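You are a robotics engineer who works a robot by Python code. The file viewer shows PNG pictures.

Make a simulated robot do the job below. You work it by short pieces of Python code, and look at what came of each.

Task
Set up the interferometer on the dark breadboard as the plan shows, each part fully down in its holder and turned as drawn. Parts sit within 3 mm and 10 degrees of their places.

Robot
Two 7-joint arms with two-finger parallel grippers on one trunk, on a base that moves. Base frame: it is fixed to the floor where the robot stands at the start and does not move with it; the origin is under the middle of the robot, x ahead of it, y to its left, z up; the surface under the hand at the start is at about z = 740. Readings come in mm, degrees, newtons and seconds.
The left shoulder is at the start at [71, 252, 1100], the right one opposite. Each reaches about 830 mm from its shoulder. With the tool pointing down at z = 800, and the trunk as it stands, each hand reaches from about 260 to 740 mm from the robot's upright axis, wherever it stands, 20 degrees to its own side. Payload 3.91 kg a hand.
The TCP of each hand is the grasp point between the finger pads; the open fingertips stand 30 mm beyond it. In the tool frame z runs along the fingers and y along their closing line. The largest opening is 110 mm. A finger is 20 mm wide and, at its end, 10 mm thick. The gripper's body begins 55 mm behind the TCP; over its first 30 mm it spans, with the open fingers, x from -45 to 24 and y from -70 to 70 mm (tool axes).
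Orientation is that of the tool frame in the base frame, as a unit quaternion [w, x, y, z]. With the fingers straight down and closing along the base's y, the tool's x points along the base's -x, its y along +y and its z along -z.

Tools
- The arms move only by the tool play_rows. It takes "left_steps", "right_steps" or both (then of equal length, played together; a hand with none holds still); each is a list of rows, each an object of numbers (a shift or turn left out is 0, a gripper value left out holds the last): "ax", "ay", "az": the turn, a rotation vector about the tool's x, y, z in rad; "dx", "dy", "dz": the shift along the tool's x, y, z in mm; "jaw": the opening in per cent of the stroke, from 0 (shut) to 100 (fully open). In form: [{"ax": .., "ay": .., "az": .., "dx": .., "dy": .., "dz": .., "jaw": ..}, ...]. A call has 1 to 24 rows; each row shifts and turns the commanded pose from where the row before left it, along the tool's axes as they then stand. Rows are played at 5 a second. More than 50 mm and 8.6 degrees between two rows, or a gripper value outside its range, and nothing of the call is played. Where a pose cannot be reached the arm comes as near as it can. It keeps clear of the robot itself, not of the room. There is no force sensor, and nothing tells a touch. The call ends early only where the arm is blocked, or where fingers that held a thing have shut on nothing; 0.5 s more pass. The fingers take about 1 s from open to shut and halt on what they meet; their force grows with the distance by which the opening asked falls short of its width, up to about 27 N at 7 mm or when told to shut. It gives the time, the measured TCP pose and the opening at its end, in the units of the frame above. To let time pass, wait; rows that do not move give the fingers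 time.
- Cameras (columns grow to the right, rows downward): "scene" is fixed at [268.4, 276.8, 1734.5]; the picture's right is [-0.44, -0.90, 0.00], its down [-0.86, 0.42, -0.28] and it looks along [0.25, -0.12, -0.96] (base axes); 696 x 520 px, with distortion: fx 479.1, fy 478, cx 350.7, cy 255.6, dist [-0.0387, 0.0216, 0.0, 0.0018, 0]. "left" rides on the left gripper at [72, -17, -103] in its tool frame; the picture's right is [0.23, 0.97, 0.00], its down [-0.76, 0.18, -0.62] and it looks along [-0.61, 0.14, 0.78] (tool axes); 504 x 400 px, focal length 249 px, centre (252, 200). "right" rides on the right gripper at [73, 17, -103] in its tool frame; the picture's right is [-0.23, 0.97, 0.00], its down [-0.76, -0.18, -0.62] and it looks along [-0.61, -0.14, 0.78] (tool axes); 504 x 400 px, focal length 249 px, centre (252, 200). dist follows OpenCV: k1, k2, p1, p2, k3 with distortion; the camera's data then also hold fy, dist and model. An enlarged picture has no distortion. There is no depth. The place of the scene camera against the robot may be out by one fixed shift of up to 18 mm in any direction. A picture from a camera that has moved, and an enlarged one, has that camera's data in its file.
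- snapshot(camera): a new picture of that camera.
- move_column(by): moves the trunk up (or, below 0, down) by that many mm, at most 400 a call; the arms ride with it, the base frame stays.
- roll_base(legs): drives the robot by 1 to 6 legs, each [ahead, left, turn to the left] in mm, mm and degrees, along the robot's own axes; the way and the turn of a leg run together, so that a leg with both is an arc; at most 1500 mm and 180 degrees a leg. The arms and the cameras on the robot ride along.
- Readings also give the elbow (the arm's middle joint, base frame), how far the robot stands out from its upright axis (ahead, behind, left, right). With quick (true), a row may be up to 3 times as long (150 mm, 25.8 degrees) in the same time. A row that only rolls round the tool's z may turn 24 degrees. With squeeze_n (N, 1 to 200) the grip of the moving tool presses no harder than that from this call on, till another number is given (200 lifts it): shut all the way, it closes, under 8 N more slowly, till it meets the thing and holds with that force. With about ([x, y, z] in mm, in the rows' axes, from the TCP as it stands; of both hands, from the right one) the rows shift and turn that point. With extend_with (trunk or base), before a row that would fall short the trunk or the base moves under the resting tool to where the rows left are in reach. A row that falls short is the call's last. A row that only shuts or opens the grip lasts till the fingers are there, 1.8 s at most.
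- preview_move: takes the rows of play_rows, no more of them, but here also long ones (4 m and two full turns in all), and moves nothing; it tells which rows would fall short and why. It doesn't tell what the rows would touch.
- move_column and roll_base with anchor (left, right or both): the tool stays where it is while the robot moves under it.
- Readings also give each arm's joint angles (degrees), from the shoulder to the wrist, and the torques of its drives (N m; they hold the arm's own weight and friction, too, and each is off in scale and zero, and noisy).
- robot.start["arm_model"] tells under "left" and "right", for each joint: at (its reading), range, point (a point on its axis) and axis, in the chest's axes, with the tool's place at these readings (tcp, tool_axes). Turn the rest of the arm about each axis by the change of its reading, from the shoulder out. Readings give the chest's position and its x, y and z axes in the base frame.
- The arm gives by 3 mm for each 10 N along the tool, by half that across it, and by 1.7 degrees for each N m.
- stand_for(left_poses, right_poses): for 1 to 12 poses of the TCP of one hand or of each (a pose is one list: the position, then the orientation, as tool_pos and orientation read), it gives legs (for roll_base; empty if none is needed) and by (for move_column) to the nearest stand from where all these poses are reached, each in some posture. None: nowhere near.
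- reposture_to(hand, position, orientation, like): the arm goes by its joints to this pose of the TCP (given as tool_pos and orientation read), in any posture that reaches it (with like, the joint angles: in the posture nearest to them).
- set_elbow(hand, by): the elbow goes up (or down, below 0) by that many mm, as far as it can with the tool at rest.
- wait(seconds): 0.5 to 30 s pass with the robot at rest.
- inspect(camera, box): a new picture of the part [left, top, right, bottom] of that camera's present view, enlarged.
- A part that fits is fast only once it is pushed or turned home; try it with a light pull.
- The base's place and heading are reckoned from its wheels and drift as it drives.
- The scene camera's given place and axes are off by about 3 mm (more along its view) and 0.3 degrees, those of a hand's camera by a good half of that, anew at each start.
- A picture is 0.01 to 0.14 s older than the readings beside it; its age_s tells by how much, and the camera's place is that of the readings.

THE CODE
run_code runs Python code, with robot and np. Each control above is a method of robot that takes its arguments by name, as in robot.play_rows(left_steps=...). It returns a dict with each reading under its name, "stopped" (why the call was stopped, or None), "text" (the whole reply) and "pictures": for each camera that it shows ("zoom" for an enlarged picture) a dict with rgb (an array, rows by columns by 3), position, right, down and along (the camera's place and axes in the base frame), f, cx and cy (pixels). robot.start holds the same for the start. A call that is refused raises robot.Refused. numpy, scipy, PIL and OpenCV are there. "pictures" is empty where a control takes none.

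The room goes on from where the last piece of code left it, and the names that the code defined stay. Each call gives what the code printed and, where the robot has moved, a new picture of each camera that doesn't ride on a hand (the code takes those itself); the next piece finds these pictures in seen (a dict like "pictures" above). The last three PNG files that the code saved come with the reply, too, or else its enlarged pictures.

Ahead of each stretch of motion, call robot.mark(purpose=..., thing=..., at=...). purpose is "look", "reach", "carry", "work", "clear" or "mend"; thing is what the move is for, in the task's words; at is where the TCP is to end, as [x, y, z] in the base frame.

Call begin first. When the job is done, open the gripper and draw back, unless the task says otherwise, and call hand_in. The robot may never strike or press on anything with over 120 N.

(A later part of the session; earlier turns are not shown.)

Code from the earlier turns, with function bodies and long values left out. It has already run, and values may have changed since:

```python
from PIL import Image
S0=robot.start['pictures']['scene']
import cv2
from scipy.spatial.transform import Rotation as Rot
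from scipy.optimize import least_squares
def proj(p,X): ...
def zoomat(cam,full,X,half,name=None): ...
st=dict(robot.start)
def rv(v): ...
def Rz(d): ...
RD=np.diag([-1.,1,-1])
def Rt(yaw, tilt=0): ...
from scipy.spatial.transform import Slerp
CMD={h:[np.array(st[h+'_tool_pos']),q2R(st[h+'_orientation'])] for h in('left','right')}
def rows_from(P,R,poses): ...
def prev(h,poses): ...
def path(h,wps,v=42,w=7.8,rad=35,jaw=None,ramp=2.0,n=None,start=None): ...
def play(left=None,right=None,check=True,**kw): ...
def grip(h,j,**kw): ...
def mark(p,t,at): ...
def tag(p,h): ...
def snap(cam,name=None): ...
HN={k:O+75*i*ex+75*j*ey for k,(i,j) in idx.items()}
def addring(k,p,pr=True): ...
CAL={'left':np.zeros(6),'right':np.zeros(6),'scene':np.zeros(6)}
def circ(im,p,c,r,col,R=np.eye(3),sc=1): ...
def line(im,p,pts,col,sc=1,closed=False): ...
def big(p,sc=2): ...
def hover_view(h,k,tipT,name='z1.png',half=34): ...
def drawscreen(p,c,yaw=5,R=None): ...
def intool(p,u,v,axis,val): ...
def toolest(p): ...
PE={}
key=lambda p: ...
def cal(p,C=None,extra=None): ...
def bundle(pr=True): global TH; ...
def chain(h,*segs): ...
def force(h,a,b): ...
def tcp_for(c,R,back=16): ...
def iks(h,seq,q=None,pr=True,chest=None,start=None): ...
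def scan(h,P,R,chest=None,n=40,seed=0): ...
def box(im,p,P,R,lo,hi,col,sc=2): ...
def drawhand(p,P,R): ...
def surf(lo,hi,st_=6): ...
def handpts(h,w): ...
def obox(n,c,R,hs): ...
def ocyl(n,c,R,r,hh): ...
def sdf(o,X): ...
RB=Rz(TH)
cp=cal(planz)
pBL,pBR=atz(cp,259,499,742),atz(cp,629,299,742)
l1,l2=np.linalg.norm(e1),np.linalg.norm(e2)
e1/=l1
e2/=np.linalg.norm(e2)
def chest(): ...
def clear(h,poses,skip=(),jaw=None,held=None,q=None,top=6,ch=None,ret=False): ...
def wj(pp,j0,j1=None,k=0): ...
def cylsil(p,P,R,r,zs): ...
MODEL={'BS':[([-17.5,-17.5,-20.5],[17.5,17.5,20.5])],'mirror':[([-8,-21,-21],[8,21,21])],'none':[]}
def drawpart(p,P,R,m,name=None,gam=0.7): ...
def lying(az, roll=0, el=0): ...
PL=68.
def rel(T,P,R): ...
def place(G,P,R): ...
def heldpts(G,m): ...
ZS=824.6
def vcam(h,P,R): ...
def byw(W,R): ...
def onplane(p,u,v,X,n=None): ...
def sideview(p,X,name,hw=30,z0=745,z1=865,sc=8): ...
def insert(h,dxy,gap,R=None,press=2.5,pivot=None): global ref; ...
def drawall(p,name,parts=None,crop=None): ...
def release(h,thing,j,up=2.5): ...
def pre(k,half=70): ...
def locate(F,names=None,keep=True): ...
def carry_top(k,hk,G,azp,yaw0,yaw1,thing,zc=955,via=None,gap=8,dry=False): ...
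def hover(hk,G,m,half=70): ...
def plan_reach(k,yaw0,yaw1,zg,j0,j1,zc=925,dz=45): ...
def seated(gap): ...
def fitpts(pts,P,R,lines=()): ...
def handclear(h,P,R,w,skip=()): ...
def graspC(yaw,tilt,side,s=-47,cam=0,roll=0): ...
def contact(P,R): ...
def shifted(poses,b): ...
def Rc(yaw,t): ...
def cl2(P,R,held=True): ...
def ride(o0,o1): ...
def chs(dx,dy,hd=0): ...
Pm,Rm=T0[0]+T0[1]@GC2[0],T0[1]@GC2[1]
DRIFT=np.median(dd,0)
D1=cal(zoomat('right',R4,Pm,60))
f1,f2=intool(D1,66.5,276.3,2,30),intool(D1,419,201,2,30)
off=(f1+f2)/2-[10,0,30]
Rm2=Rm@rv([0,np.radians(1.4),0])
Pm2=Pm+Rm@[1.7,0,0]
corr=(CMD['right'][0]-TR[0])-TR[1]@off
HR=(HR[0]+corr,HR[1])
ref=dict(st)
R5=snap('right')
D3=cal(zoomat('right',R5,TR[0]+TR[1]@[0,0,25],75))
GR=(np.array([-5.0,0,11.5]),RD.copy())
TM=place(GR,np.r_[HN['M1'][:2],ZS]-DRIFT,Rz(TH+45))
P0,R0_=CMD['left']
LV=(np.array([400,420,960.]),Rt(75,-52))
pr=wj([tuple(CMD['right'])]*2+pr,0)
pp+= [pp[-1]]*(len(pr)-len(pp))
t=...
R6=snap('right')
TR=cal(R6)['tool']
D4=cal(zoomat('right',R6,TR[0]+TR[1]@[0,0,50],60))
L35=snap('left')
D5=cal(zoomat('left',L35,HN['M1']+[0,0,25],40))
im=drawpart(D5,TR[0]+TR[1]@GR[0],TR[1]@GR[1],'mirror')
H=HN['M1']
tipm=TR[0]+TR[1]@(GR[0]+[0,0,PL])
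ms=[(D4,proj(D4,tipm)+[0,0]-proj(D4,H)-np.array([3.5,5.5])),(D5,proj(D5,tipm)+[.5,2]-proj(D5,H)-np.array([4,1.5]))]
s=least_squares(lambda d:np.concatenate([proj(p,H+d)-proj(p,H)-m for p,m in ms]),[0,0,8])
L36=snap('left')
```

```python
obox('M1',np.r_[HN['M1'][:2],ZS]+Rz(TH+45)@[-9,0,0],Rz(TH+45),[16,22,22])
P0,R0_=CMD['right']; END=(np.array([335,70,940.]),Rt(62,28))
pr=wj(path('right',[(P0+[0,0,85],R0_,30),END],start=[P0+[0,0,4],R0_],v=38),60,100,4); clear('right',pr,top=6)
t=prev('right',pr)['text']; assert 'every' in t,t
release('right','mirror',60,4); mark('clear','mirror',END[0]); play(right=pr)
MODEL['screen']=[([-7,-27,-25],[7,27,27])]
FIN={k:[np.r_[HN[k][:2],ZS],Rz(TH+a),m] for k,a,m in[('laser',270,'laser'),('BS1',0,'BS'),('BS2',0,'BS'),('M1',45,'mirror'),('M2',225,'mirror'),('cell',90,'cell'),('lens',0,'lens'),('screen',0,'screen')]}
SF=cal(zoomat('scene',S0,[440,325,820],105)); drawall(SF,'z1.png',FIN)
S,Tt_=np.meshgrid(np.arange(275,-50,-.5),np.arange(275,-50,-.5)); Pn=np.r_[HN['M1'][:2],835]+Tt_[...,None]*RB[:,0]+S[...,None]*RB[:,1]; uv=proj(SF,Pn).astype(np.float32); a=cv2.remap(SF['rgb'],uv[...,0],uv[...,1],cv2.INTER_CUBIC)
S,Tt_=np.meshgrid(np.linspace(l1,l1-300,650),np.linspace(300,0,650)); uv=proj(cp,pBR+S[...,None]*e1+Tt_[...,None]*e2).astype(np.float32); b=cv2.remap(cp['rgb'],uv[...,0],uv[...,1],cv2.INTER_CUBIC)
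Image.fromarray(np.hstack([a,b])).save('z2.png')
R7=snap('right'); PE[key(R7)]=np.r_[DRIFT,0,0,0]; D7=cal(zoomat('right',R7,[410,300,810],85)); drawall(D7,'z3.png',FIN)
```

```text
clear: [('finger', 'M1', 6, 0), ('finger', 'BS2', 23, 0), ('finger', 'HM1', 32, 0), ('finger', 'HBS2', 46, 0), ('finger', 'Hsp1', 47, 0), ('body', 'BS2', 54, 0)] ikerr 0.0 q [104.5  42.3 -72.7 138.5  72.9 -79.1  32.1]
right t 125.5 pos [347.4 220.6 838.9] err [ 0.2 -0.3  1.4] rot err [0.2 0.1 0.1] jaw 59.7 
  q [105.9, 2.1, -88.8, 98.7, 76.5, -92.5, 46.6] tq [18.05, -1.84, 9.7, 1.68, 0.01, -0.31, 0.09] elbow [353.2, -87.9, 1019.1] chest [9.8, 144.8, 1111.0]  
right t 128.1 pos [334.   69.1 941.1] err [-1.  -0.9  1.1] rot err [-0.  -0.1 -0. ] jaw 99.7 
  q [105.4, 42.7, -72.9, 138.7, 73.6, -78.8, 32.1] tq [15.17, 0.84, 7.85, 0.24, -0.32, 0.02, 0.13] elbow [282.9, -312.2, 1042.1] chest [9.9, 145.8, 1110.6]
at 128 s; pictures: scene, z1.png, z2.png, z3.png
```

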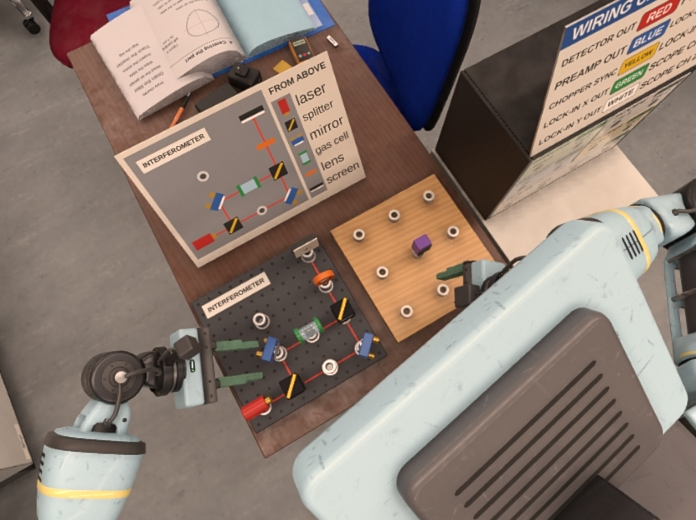

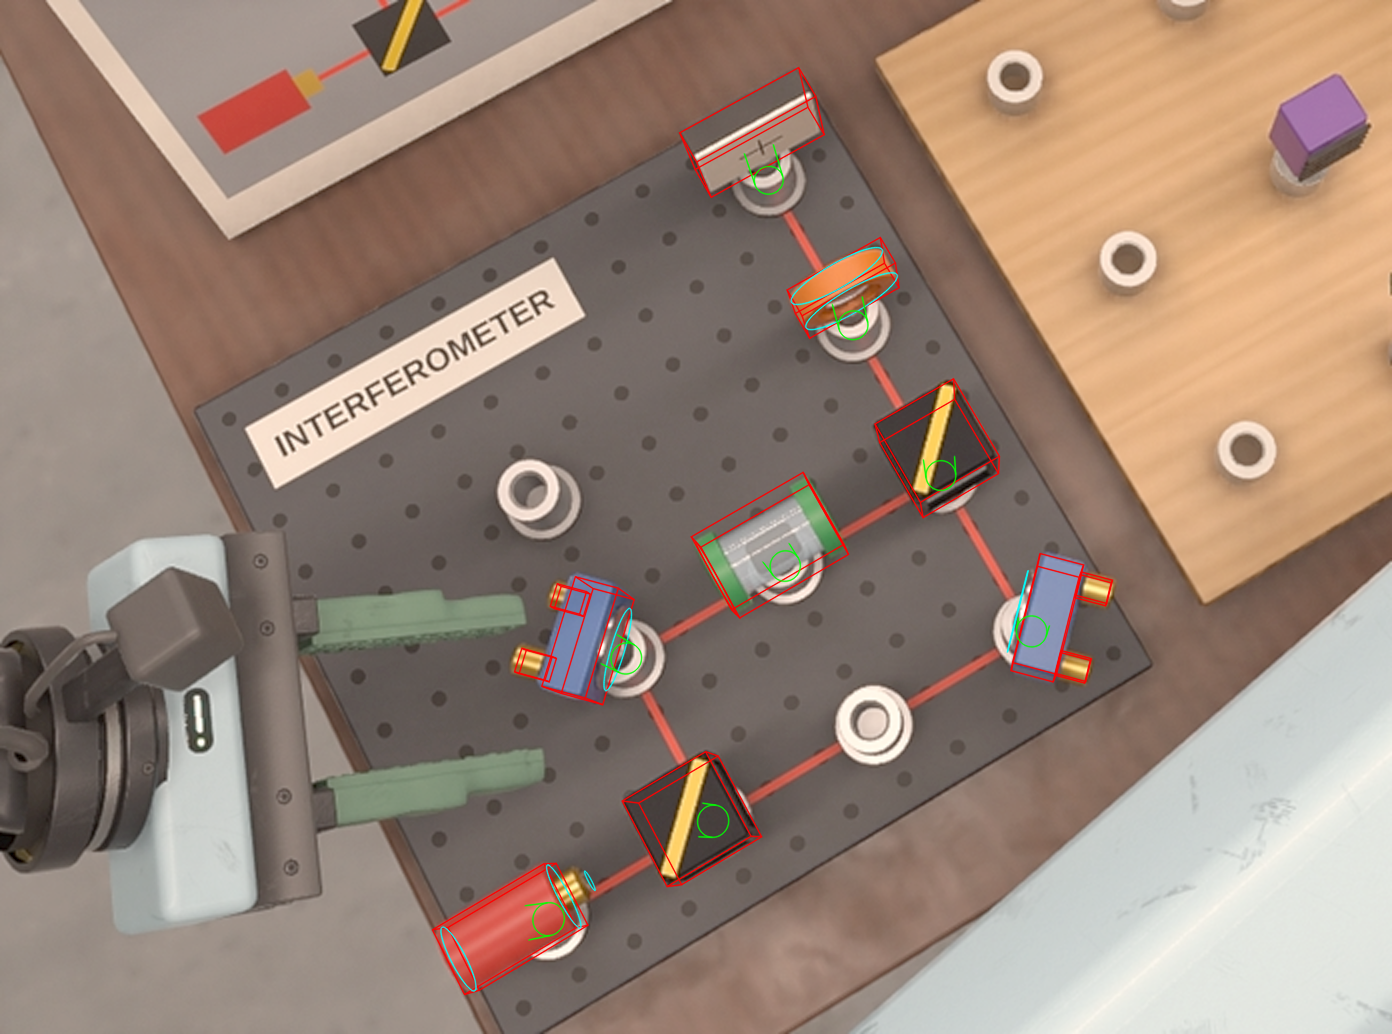

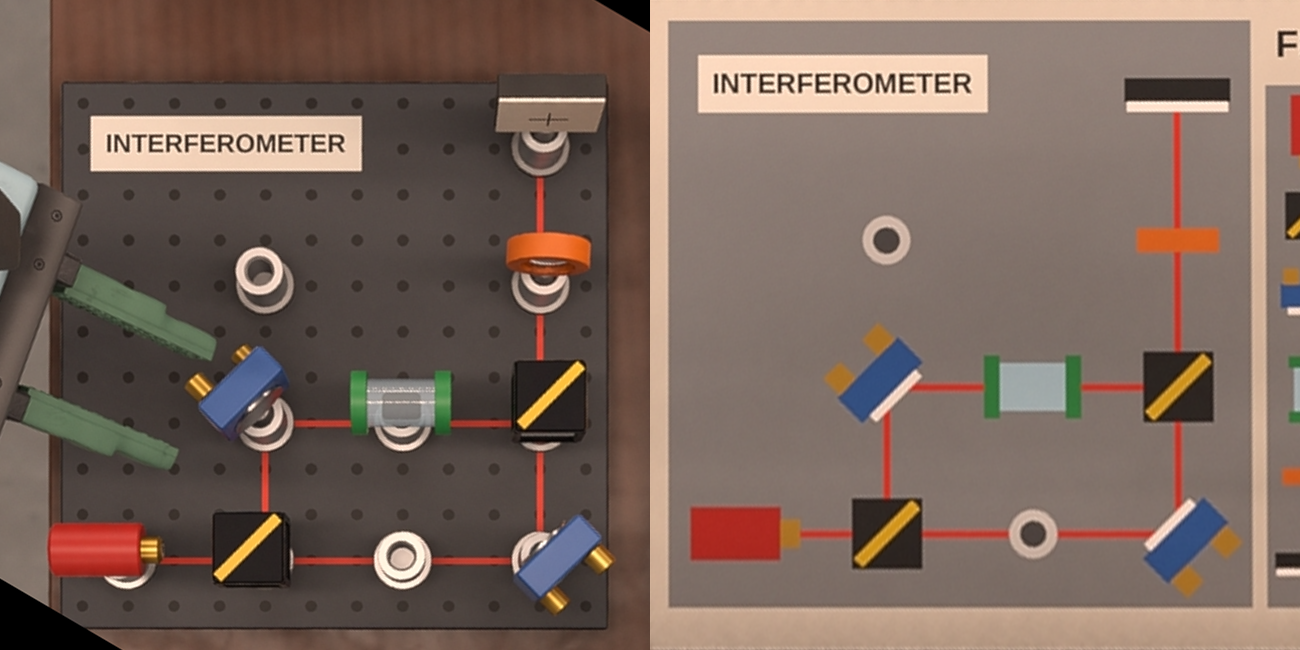

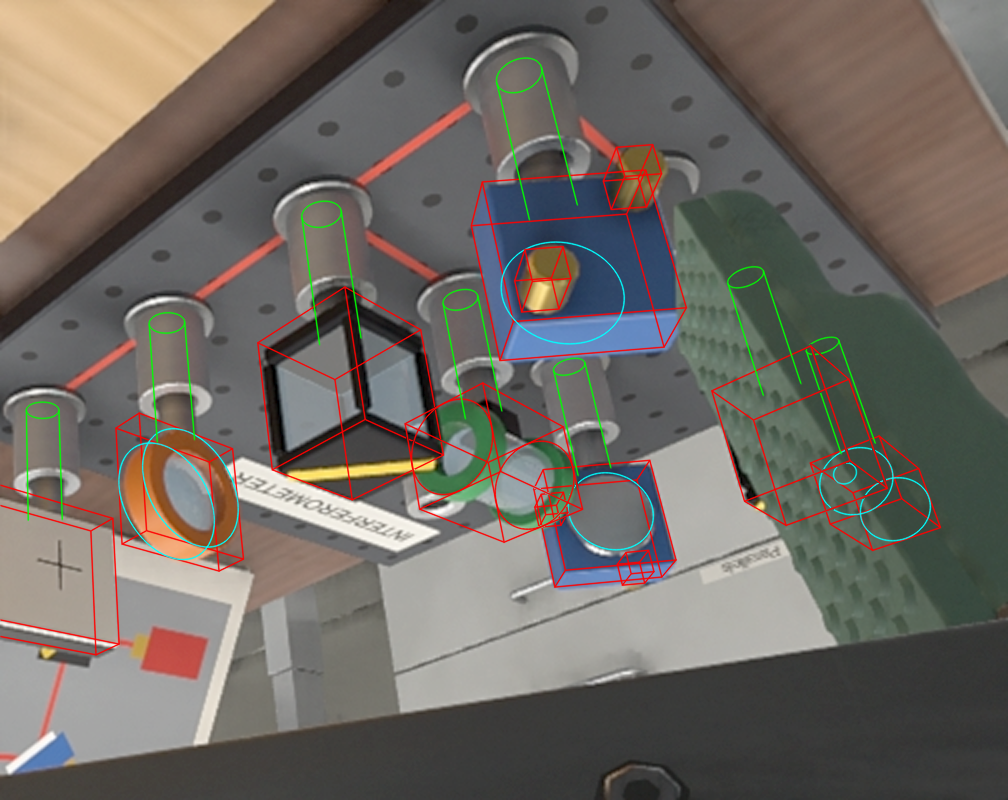

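Request:
hand_in()

```text
Handed in.
```

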